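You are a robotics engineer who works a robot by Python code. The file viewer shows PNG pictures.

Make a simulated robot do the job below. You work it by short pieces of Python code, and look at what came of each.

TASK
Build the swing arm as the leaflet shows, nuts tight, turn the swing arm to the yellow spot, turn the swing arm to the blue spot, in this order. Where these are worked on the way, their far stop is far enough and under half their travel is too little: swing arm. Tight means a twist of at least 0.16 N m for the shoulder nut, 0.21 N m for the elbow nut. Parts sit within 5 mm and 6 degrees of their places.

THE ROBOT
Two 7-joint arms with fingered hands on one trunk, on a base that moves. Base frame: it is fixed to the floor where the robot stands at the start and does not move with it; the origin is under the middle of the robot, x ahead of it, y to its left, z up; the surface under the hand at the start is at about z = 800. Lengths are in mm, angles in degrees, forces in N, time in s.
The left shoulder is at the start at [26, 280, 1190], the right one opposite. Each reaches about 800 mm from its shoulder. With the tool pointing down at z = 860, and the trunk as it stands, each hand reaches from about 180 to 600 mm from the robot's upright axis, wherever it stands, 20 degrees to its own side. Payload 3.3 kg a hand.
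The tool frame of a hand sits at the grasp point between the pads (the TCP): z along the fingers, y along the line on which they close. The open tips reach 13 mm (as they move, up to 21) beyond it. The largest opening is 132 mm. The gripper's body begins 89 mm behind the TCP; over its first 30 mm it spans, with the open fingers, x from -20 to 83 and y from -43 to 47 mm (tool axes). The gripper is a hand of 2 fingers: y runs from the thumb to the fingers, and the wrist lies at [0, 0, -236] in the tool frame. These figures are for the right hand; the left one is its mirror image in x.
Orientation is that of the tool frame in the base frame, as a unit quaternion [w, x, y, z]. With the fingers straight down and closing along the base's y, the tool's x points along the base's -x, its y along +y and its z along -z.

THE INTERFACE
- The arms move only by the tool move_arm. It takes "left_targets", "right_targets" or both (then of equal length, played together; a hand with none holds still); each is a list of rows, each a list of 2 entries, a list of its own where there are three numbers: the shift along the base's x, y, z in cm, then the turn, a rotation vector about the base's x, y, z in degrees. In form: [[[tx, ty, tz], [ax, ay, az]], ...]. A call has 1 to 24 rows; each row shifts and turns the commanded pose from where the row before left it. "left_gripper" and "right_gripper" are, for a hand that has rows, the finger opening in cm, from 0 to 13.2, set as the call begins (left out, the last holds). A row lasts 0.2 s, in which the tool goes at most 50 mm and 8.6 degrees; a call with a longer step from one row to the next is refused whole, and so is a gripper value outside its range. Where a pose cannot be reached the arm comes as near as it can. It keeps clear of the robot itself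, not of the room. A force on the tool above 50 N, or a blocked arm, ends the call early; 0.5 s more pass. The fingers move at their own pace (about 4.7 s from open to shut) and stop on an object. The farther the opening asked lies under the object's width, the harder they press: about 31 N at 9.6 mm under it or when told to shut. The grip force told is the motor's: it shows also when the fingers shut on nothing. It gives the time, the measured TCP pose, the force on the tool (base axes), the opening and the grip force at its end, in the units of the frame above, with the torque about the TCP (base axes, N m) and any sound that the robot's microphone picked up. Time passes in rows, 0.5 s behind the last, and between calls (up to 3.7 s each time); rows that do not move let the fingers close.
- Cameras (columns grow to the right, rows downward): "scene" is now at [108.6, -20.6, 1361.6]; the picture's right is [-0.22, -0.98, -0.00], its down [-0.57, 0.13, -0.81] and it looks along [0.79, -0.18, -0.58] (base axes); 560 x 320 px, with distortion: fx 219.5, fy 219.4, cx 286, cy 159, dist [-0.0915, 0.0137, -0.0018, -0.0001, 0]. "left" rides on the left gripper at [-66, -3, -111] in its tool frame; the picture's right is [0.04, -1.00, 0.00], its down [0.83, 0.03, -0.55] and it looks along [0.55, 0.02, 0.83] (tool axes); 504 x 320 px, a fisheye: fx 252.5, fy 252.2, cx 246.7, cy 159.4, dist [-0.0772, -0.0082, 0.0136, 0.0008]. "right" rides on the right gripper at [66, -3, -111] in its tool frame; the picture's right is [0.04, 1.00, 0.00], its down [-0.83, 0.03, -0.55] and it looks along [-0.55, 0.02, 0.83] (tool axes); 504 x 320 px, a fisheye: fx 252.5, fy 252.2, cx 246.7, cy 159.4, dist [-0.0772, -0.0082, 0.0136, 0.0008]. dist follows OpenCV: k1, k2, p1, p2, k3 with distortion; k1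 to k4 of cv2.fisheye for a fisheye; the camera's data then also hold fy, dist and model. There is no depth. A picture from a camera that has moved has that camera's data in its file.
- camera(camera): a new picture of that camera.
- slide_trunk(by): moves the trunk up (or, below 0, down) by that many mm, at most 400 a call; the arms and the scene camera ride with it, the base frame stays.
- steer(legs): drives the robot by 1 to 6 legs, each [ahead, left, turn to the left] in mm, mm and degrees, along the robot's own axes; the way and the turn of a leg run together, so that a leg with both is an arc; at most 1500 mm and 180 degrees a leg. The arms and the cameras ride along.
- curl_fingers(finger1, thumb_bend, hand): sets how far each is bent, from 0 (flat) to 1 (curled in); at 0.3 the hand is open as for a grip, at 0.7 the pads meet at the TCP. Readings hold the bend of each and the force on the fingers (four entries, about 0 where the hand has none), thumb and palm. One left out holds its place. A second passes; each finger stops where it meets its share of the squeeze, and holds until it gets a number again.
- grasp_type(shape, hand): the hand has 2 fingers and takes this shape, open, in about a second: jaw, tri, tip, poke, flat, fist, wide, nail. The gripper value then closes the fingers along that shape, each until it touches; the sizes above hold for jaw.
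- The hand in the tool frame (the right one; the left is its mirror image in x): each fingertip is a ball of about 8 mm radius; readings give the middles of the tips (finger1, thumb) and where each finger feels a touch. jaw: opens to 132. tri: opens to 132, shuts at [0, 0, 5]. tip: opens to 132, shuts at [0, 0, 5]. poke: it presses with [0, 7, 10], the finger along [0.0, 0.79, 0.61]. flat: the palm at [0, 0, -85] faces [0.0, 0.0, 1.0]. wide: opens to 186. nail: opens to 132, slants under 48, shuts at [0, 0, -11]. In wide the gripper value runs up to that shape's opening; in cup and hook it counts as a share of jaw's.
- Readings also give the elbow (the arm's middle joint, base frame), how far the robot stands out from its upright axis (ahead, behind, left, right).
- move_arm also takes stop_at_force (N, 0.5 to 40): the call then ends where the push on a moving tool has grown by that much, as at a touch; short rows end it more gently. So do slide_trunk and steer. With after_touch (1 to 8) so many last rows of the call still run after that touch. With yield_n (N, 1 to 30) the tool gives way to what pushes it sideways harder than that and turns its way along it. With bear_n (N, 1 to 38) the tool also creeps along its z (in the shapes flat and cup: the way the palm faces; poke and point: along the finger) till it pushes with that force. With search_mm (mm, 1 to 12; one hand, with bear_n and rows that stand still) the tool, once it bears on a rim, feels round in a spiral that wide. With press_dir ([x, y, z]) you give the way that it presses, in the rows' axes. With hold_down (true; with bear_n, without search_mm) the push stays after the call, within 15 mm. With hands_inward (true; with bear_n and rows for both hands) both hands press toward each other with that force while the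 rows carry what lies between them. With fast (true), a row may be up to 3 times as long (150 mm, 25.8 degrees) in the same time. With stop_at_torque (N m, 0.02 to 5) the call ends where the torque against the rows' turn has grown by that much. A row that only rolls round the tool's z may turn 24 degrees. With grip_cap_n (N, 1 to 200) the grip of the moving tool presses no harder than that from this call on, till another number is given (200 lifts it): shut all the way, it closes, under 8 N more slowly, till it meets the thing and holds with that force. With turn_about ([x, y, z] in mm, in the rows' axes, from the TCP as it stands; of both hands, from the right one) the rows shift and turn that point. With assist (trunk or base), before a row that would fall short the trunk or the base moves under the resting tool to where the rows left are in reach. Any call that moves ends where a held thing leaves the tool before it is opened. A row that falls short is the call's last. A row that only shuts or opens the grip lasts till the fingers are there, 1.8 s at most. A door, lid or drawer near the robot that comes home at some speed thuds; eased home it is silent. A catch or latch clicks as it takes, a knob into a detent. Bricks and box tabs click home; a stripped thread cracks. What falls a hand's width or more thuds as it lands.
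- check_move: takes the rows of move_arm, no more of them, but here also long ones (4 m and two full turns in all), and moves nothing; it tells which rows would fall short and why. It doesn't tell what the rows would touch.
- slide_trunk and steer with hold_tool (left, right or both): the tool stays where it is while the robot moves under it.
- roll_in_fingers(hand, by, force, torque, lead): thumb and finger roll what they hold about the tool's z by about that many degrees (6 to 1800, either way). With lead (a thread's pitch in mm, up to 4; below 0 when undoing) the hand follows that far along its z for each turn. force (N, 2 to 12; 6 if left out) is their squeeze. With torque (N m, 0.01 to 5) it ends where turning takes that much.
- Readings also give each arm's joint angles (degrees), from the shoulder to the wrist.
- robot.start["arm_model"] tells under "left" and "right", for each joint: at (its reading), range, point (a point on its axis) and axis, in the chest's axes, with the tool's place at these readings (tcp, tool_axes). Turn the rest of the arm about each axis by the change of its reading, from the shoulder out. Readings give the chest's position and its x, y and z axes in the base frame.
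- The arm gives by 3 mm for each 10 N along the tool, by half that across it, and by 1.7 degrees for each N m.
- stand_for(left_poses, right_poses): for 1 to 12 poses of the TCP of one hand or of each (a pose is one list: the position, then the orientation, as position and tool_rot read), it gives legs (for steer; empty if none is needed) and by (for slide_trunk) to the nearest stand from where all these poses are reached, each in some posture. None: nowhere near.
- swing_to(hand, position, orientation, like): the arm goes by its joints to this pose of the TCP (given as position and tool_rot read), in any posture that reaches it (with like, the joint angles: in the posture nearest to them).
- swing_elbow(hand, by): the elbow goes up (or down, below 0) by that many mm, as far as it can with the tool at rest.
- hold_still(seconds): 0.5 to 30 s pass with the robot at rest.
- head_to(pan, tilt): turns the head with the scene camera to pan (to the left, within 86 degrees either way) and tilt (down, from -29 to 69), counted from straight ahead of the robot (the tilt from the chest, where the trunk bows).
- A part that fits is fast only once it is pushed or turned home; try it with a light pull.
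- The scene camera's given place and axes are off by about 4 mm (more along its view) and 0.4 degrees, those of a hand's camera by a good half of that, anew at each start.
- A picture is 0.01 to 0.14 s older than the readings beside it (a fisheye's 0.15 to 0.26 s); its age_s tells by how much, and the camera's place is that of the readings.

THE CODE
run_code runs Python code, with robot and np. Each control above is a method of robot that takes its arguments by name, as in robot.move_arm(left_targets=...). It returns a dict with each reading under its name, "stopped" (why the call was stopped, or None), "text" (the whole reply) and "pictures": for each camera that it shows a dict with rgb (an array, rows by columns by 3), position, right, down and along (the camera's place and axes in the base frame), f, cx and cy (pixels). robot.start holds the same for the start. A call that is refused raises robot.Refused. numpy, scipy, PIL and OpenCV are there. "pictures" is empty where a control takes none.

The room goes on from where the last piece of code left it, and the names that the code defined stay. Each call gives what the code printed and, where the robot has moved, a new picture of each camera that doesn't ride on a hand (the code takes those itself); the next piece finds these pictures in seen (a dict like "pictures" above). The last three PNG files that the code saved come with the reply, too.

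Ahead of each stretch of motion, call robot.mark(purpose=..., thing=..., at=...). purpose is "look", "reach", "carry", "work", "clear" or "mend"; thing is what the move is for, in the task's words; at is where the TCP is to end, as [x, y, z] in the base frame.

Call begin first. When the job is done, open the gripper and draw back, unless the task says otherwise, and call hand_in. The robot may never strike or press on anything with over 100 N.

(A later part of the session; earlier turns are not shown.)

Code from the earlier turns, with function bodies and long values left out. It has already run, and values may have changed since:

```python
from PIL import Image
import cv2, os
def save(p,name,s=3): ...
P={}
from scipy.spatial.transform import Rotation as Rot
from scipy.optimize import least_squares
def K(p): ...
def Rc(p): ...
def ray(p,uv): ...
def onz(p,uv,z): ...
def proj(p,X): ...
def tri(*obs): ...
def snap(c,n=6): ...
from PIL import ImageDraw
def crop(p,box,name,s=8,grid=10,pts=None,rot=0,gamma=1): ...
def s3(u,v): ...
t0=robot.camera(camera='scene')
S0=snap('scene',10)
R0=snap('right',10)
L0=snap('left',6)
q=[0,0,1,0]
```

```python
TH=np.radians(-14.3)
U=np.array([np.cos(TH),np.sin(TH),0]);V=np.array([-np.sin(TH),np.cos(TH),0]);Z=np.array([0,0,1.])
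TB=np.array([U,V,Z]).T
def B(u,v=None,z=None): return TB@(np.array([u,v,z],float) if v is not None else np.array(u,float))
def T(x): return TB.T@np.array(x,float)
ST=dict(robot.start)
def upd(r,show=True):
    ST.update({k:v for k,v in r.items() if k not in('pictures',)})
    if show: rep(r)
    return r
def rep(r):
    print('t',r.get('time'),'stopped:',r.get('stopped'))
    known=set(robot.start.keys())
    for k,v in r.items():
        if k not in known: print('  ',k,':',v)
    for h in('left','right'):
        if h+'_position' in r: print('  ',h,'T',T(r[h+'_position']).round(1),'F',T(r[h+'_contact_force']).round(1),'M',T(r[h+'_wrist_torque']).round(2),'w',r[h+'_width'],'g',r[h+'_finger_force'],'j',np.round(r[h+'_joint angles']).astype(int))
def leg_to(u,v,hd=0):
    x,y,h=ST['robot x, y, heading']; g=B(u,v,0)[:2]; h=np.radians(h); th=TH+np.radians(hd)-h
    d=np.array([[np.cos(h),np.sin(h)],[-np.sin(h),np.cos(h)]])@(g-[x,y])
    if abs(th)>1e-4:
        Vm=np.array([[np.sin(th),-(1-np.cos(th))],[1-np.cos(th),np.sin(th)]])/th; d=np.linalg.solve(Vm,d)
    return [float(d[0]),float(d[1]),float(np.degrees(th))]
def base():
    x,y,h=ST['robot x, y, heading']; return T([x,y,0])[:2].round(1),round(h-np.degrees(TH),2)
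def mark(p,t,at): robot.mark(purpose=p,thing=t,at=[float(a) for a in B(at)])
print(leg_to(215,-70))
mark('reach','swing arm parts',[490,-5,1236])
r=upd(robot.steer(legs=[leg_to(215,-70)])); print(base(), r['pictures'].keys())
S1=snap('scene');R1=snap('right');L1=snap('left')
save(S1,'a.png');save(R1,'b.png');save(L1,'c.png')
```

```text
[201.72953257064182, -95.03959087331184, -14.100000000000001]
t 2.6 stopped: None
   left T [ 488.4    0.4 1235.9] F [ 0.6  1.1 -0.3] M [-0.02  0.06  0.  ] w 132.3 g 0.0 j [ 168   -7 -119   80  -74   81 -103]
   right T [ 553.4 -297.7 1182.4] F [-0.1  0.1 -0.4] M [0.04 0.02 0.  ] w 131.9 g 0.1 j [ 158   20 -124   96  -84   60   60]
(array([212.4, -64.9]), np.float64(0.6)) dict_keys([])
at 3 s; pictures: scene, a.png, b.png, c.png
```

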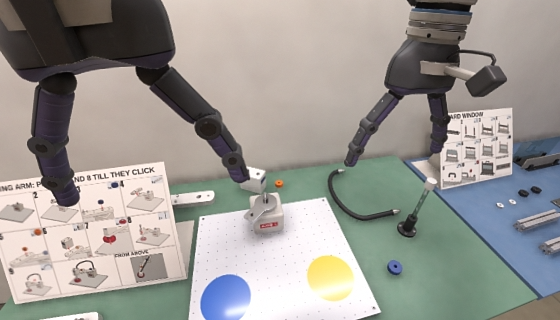

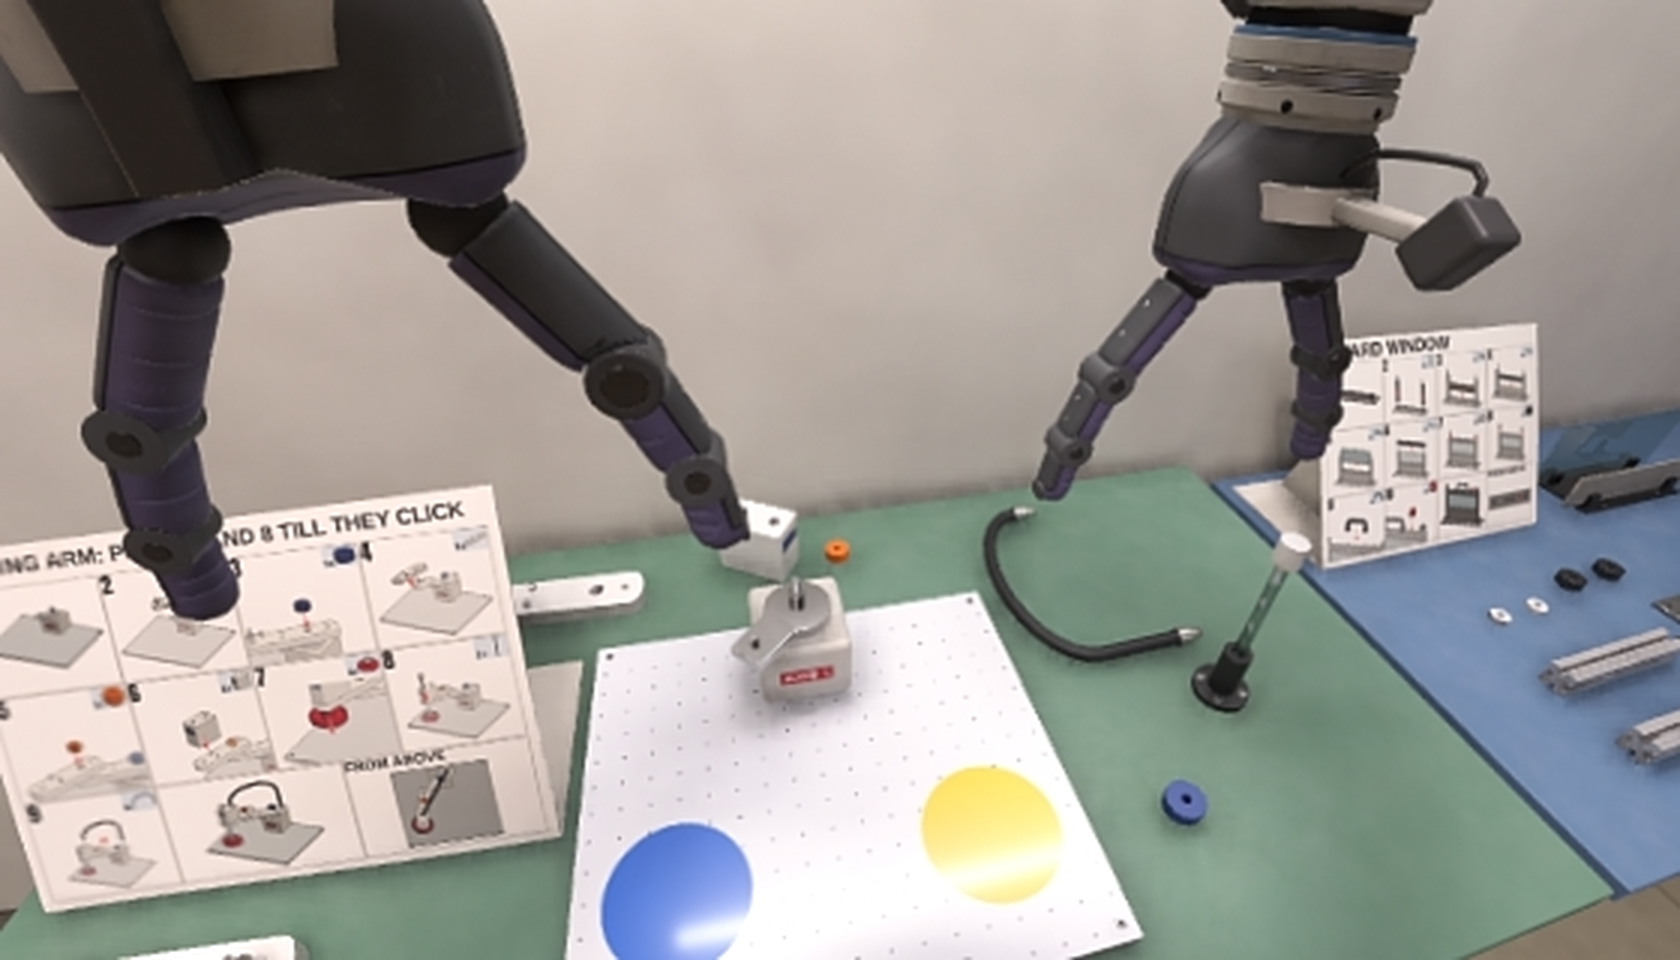

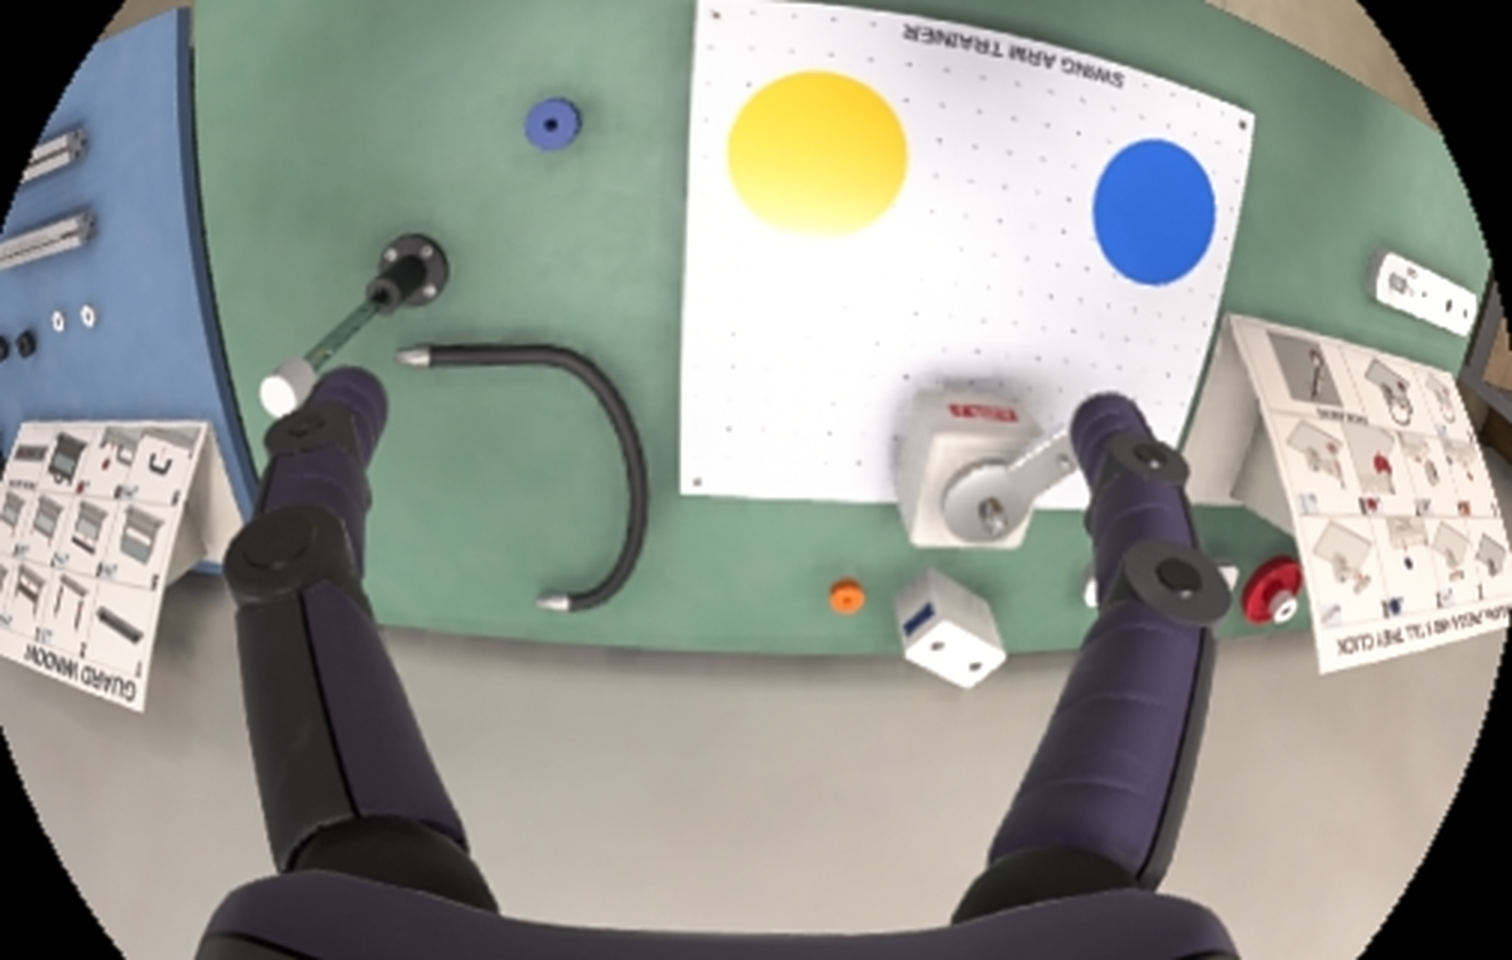

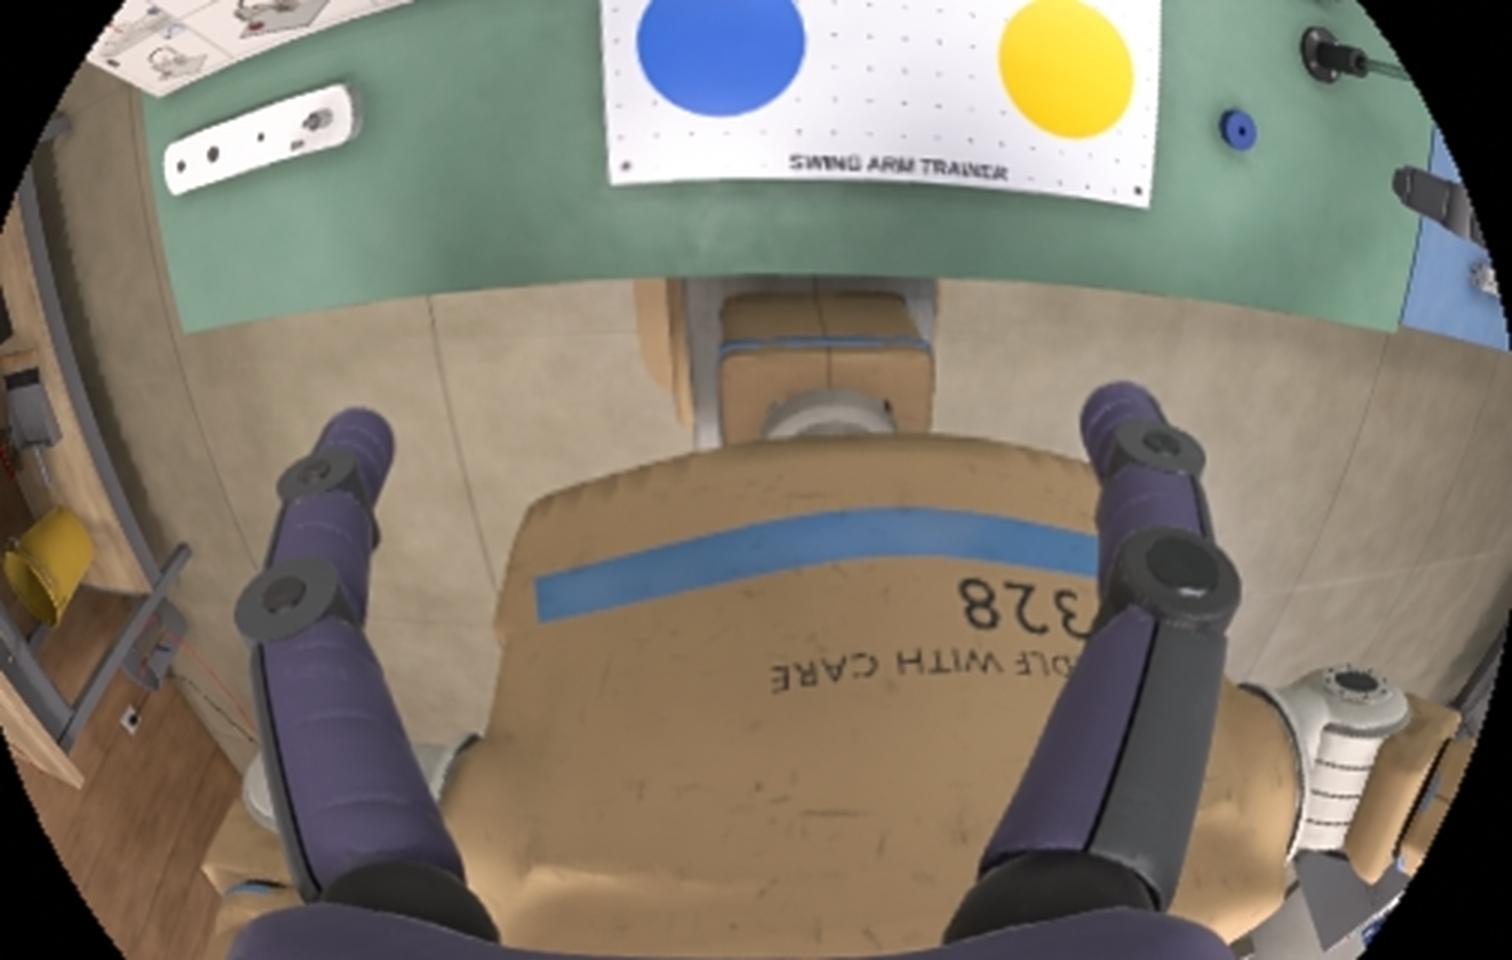

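```python
AM=robot.start['arm_model']
def chest(): return np.array(ST['chest position']),np.array(ST['chest axes']).T
def fk(h,q,ch=None):
    m=AM[h]; R=np.eye(3); t=np.zeros(3); pts=[];axs=[]
    for i in range(7):
        p=np.array(m['point'][i]);a=np.array(m['axis'][i]);a=a/np.linalg.norm(a)
        pts.append(R@p+t);axs.append(R@a)
        Ri=cv2.Rodrigues(a*np.radians(q[i]-m['at'][i]))[0]
        t=t+R@(p-Ri@p); R=R@Ri
    cp,cR=ch if ch is not None else chest()
    return cp+cR@(R@m['tcp']+t), cR@R@np.array(m['tool_axes']).T, cp+np.array(pts)@cR.T, np.array(axs)@cR.T
def q2R(q): return Rot.from_quat([q[1],q[2],q[3],q[0]]).as_matrix()
def R2q(R): q=Rot.from_matrix(R).as_quat(); return [float(q[3]),float(q[0]),float(q[1]),float(q[2])]
def pose(h): return T(ST[h+'_position']),TB.T@q2R(ST[h+'_tool_rot'])   # table frame
def rz(a): return Rot.from_euler('z',a,degrees=True).as_matrix()
def rv(v): return Rot.from_rotvec(np.array(v,float),degrees=True).as_matrix()
def ori(h,yaw=0,tilt=0,tdir=None):
    # yaw: horizontal direction in which the hand camera looks (table frame); tilt: fingers swing toward tdir
    R=np.diag([-1.,1,-1]) if h=='right' else np.diag([1.,-1,-1])
    if tdir is None: tdir=yaw
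    return rv(rz(tdir)@[0,-tilt,0])@rz(yaw)@R
for h in('left','right'):
    p,R,pts,_=fk(h,ST[h+'_joint angles']); print(T(p),pose(h)[0]); print(TB.T@R); print(pts@TB, T(ST[h+'_elbow']))
print(ST['chest position'],ST['chest axes'])
def ik(h,pT,RT,q0,ch=None,w=0.02,extra=None):
    m=AM[h];lo=np.array(m['range'])[:,0]+1;hi=np.array(m['range'])[:,1]-1
    pB=B(pT);RB=TB@RT; q0=np.clip(np.array(q0,float),lo+.01,hi-.01)
    def f(q):
        p,R,pts,_=fk(h,q,ch); e=[p-pB,Rot.from_matrix(R@RB.T).as_rotvec()*200,w*(q-q0)]
        if extra: e.append(extra(q,pts@TB))
        return np.concatenate(e)
    s=least_squares(f,q0,bounds=(lo,hi),max_nfev=60)
    return s.x,np.linalg.norm(s.fun[:3]),np.degrees(np.linalg.norm(s.fun[3:6])/200)
for n,obs in [('stud',[(S0,(981,455)),(R0,(630,692)),(S1,(796,580)),(R1,(993,530))]),('bFR',[(S0,(1230,745)),(R0,(449,184)),(S1,(1142,936)),(L1,(1150,208))]),('bFL',[(S0,(781,744)),(R0,(1020,342)),(R1,(1255,115)),(L1,(612,184))]),('bBR',[(S0,(1120,502)),(R0,(413,582)),(S1,(977,592)),(R1,(680,494))]),('bluenut',[(S0,(1282,664)),(R0,(326,281)),(S1,(1187,799)),(R1,(551,124)),(L1,(1242,131))]),('l1h2',[(S0,(458,646)),(R0,(1253,540)),(R1,(1448,305)),(L1,(213,154))]),('l1h1',[(S0,(419,644)),(R0,(1275,547)),(R1,(1465,314)),(L1,(181,166))]),('l1h3',[(S0,(511,648)),(R0,(1220,528)),(R1,(1424,294)),(L1,(261,137))]),('leafTR',[(S0,(783,339)),(R0,(918,888)),(S1,(492,486)),(R1,(1321,674))]),('leafBR',[(S0,(785,607)),(R0,(945,525)),(S1,(561,836)),(R1,(1229,314))]),('orange',[(S0,(1004,456)),(R0,(546,689)),(S1,(837,548)),(R1,(847,600))])]:
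    X,e=tri(*[(p,s3(*uv)) for p,uv in obs]); print(n,T(X),np.array(e).tolist())
print('red',T(onz(R1,s3(1270,588),805)))
crop(S1,(0,155,200,310),'a.png',8,0)
```

```text
[ 483.44    0.29 1237.05] [ 488.45    0.36 1235.9 ]
[[-1.   -0.01 -0.  ]
 [-0.01  1.    0.  ]
 [ 0.    0.   -1.  ]]
[[ 234.38  145.57 1189.78]
 [ 233.42  211.66 1189.73]
 [ 253.69  201.8  1274.16]
 [ 314.13  154.23 1465.08]
 [ 415.71  -16.88 1484.38]
 [ 483.59   -0.19 1473.37]
 [ 483.56   -0.05 1418.35]] [ 315.66  153.52 1466.  ]
[ 548.66 -296.74 1183.44] [ 553.39 -297.74 1182.4 ]
[[-1.   -0.01  0.  ]
 [-0.01  1.    0.  ]
 [-0.    0.   -1.  ]]
[[ 240.61 -282.69 1189.84]
 [ 241.57 -348.78 1189.78]
 [ 274.97 -377.69 1265.2 ]
 [ 370.19 -422.84 1441.98]
 [ 495.31 -267.38 1455.7 ]
 [ 548.56 -297.23 1419.76]
 [ 548.58 -297.06 1364.73]] [ 374.98 -420.1  1443.5 ]
[196.6, -122.2, 1189.4] [[0.9721, -0.2328, -0.0293], [0.2329, 0.9725, 0.0008], [0.0283, -0.0076, 0.9996]]
stud [ 763.91 -119.4   924.91] [[0.1, 0.4], [-0.7, 0.4], [0.1, 0.8], [0.8, 1.3]]
bFR [ 451.52 -330.22  809.85] [[-0.7, 0.6], [-0.4, -0.3], [-0.9, -1.1], [0.8, 0.7]]
bFL [452.98  92.89 807.72] [[-1.0, -0.4], [0.7, 0.0], [-0.9, 0.7], [1.3, 1.0]]
bBR [ 816.24 -327.92  817.37] [[0.2, 0.4], [0.0, 0.3], [-0.1, -0.3], [0.1, -0.3]]
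bluenut [ 537.63 -417.63  820.4 ] [[-0.9, 0.7], [-0.2, -0.2], [-1.4, -0.7], [-0.6, 0.4], [1.2, 1.2]]
l1h2 [546.55 456.68 812.41] [[-0.3, -0.1], [0.3, 0.0], [-0.6, 1.1], [0.5, 1.2]]
l1h1 [546.92 503.64 811.55] [[-0.2, -0.2], [0.4, 0.3], [-0.8, 0.8], [0.3, 1.3]]
l1h3 [546.36 394.78 813.56] [[-0.4, -0.0], [0.3, 0.3], [-0.6, 1.0], [0.6, 1.2]]
leafTR [ 773.65  109.69 1066.01] [[-0.1, 0.4], [0.6, 0.4], [0.6, -0.8], [-0.1, -0.5]]
leafBR [621.46 105.79 810.06] [[-0.0, 0.3], [0.9, 0.1], [0.5, -1.3], [-0.3, -0.7]]
orange [ 920.07 -184.79  818.59] [[0.3, 0.6], [0.5, 1.1], [0.2, 0.1], [-0.1, 0.1]]
red [926.65 331.07 805.  ]
at 3 s; pictures: a.png
```

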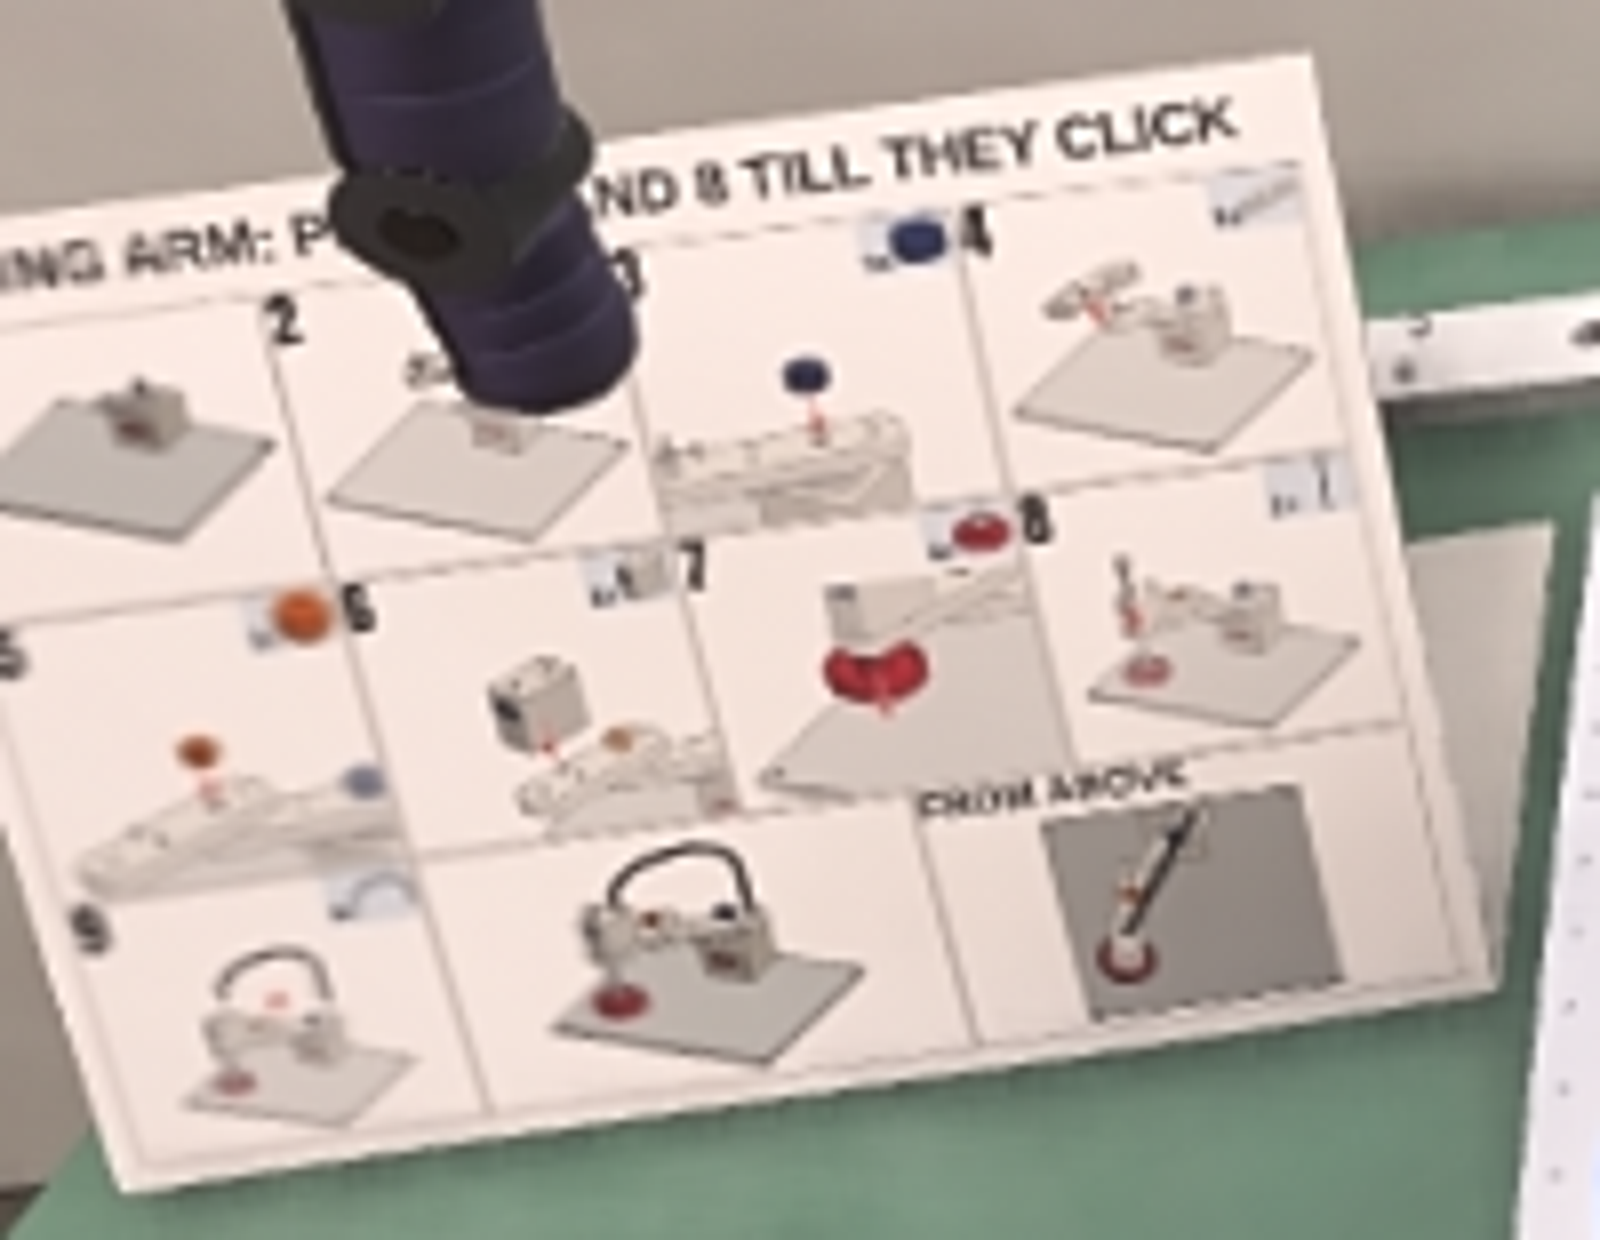

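```python
from scipy.spatial.transform import Slerp
from scipy.ndimage import gaussian_filter1d
def plan(h,wps,step=40,ang=8,start=None,smooth=0.7,n=None):
    p0,R0_=start if start is not None else pose(h)
    Ps=[np.array(p0,float)];Rs=[R0_]
    for p,R in wps:
        Ps.append(np.array(p,float) if p is not None else Ps[-1]);Rs.append(R if R is not None else Rs[-1])
    s=[0]
    for i in range(1,len(Ps)):
        s.append(s[-1]+max(np.linalg.norm(Ps[i]-Ps[i-1])/step,np.degrees(Rot.from_matrix(Rs[i]@Rs[i-1].T).magnitude())/ang,1e-3))
    N=n or max(1,int(np.ceil(s[-1]-1e-6))); M=10
    t=np.linspace(0,s[-1],N*M+1); Pp=np.stack([np.interp(t,s,np.array(Ps)[:,k]) for k in range(3)],1)
    if smooth and len(Ps)>2:
        pad=np.concatenate([2*Pp[0]-Pp[:0:-1],Pp,2*Pp[-1]-Pp[-2::-1]]); Pp=gaussian_filter1d(pad,smooth*M,axis=0)[N*M:2*N*M+1]
        Pp[0]=Ps[0];Pp[-1]=Ps[-1]
    Pp=Pp[::M]; RR=Slerp(s,Rot.from_matrix(Rs))(np.clip(t[::M],0,s[-1])).as_matrix()
    rows=[[(B(Pp[i+1]-Pp[i])/10).tolist(),B(Rot.from_matrix(RR[i+1]@RR[i].T).as_rotvec(degrees=True)).tolist()] for i in range(N)]
    return rows
def row(d=(0,0,0),a=(0,0,0)): return [(B(d)/10).tolist(),B(a).tolist()]
def chk(h,wps):
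    p,R=pose(h);rows=[]
    for p1,R1_ in wps:
        p1=p if p1 is None else np.array(p1,float);R1_=R if R1_ is None else R1_
        rows.append(row(p1-p,Rot.from_matrix(R1_@R.T).as_rotvec(degrees=True)));p,R=p1,R1_
    print(robot.check_move(**{h+'_targets':rows})['text'])
def run(h,rows,grip=None,show=True,**kw):
    k=int(np.ceil(len(rows)/24)); sz=int(np.ceil(len(rows)/k))
    for i in range(0,len(rows),sz):
        a={h+'_targets':rows[i:i+sz]}
        if grip is not None and i==0: a[h+'_gripper']=grip/10
        r=upd(robot.move_arm(**a,**kw),False)
        if r['stopped']: break
    if show: rep(r)
    return r
def go(h,wps,grip=None,step=40,ang=8,smooth=.7,**kw): return run(h,plan(h,wps,step,ang,smooth=smooth),grip,**kw)
W=[([530,110,1130],ori('left',270,8,0)),([622,215,977],ori('left',360,25))]
chk('left',W+[([622,400,977],ori('left',0,25)),([546,380,900],ori('left',90)),([546,380,810],ori('left',90))])
print(len(plan('left',W)))
```

```text
every row is in reach
left fingertips at the last pose, as now bent (base frame): [[694.0, 216.0, 806.0], [549.0, 253.0, 806.0]]
23
at 3 s; pictures: scene
```

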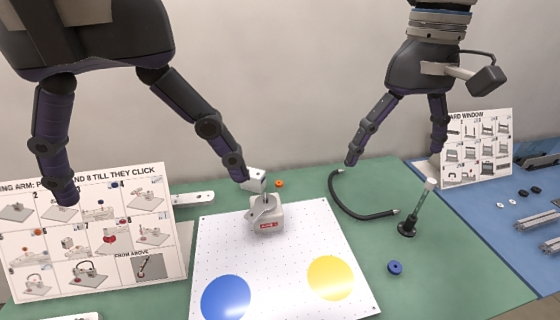

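```python
mark('look','leaflet',[622,215,977])
go('left',W)
L2=snap('left');S2=snap('scene')
crop(L2,(0,0,504,320),'a.png',3,0,rot=180)
crop(L2,(130,40,400,300),'b.png',6,0,rot=180)
```

```text
t 8.3 stopped: None
   left joints allow a turn about the tool's z of : [250.0, -90.0]
   left T [621.3 216.  978.4] F [ 0.3  1.4 -0.1] M [ 0.    0.02 -0.01] w 132.3 g 0.0 j [ 128   43 -120  130  -67   -8   83]
   right T [ 552.8 -294.8 1182.6] F [-0.3  0.  -0.2] M [-0.01  0.02 -0.01] w 131.9 g 0.0 j [ 158   20 -124   96  -84   60   60]
at 8 s; pictures: scene, a.png, b.png
```

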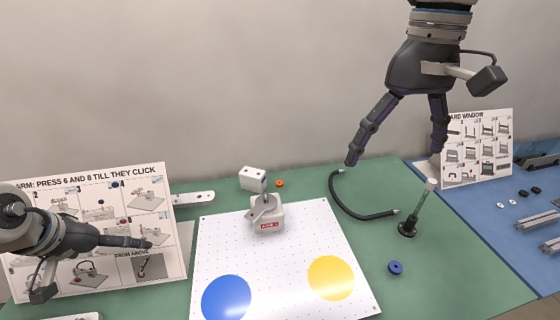

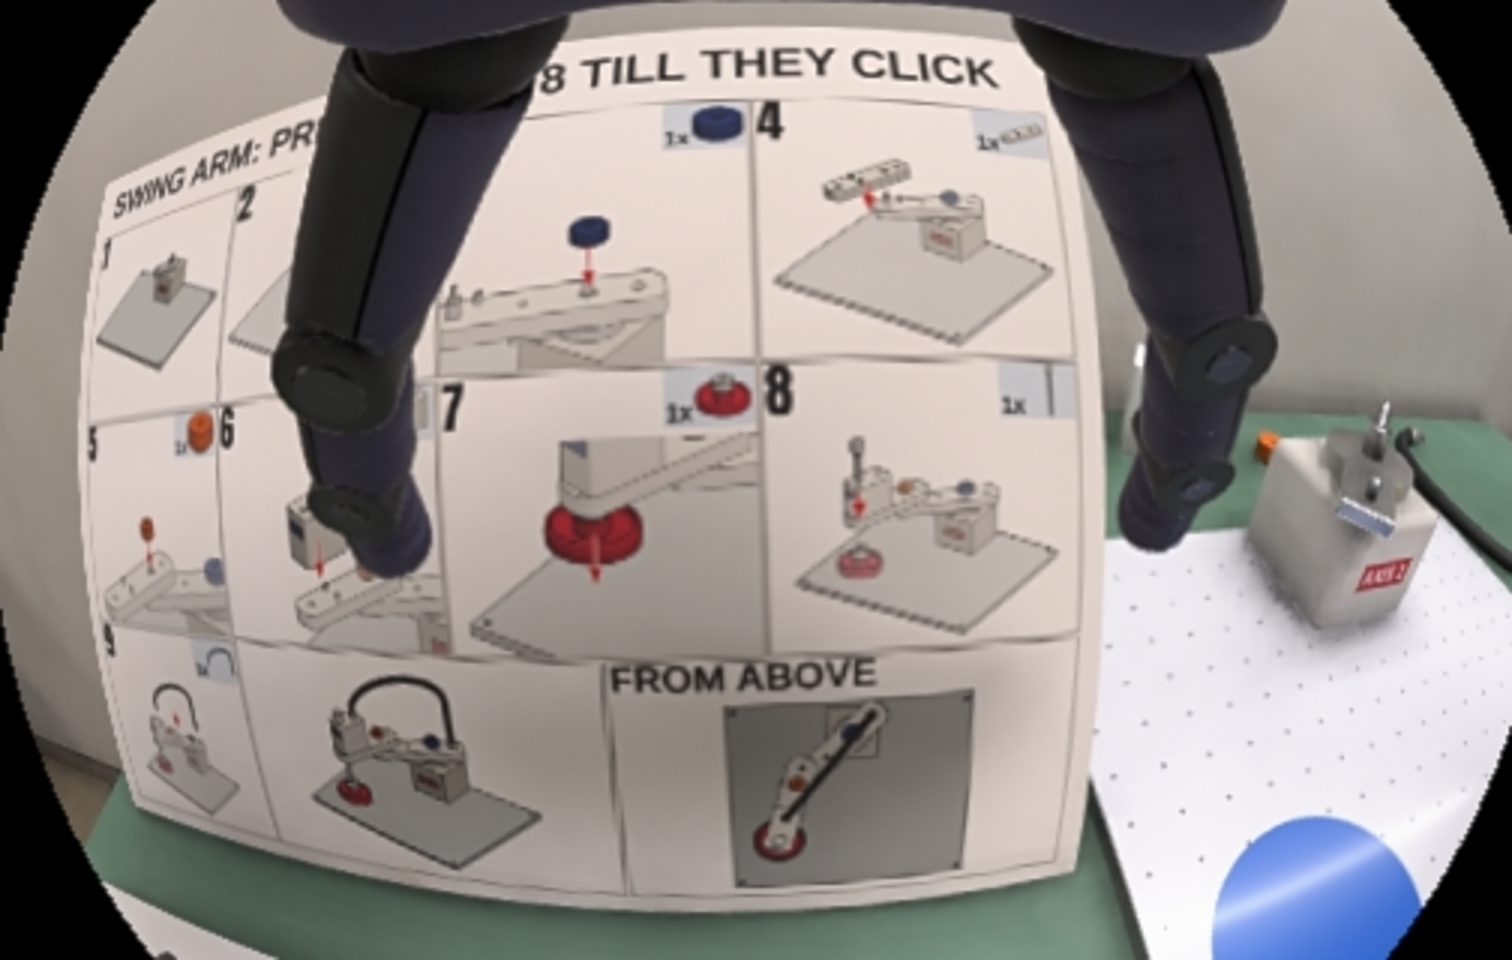

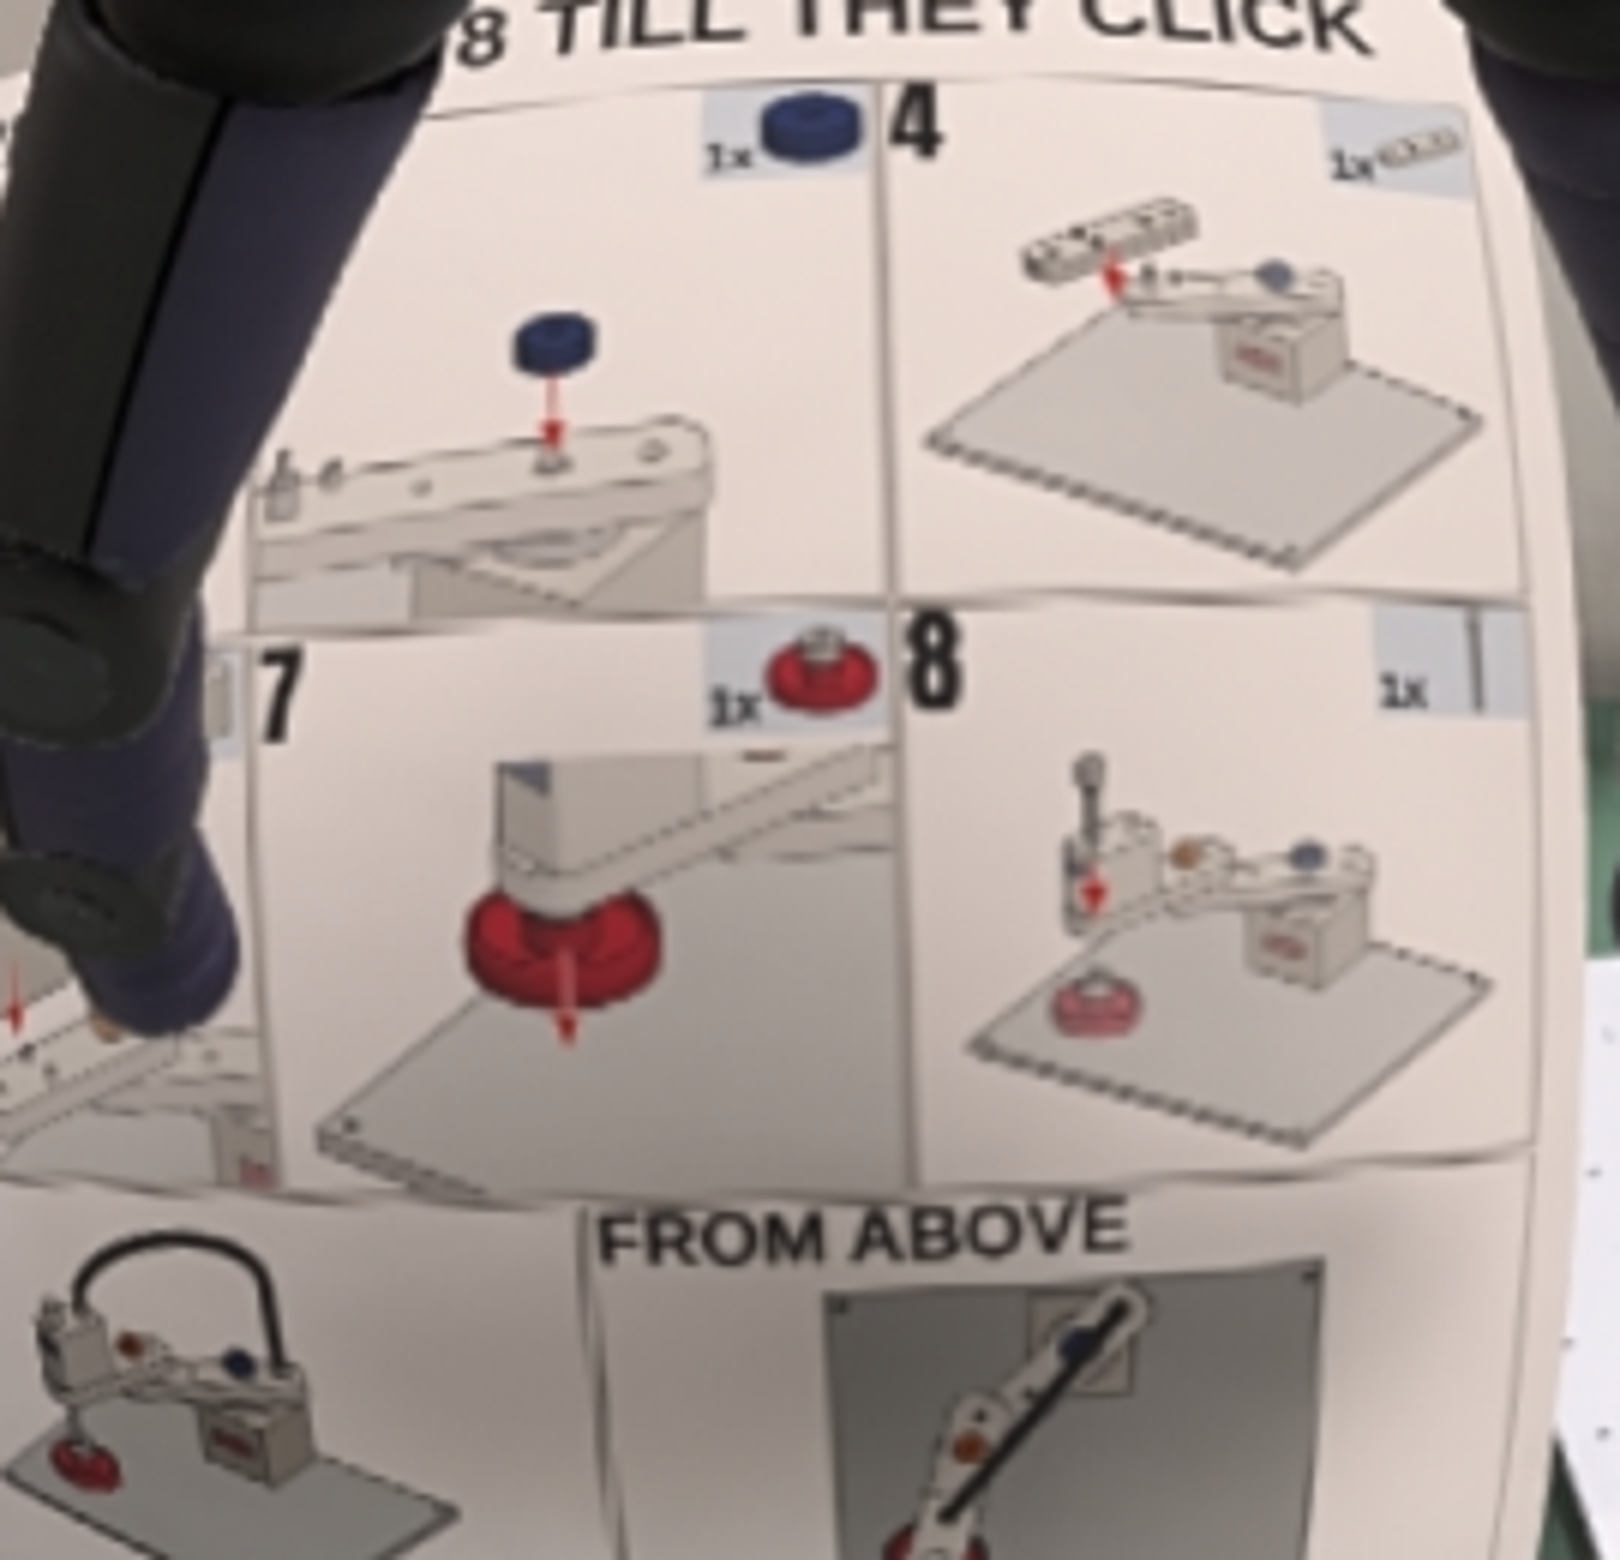

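```python
mark('reach','upper arm',[605,405,965])
go('left',[([605,405,965],ori('left',12,20))])
L3=snap('left')
def rect(p,o,ex,ey,w,h,s,name=None,gamma=1):
    xs,ys=np.meshgrid(np.arange(int(w*s))/s,np.arange(int(h*s))/s)
    X=np.array(o,float)+xs.reshape(-1,1)*np.array(ex,float)+ys.reshape(-1,1)*np.array(ey,float)
    uv=proj(p,X@TB.T).astype(np.float32).reshape(xs.shape+(2,))
    im=cv2.remap(p['rgb'],uv[...,0],uv[...,1],cv2.INTER_CUBIC)
    if gamma!=1: im=(255*(im/255.)**gamma).astype(np.uint8)
    if name: Image.fromarray(im).save(name)
    return im
crop(L3,(0,0,504,320),'a.png',3,0,rot=180)
ey=np.array([-152,0,-258.]);ey/=np.linalg.norm(ey)
rect(L3,[774,545,1066],[0,-1,0],ey,290,305,5,'b.png');
rect(L2,np.array([774,440,1066])+ey*195,[0,-1,0],ey,320,110,5,'c.png');
```

```text
t 9.8 stopped: None
   left joints allow a turn about the tool's z of : [220.0, -120.0]
   left T [606.4 405.2 963.1] F [ 0.1  0.3 -0.4] M [ 0.    0.   -0.02] w 132.3 g 0.1 j [ 133   71 -127  113  -75   -2   50]
   right T [ 553.9 -294.5 1183.6] F [ 0.3 -0.2  0.1] M [0.03 0.03 0.01] w 131.9 g 0.1 j [ 158   20 -124   96  -84   59   60]
at 10 s; pictures: scene, a.png, b.png, c.png
```

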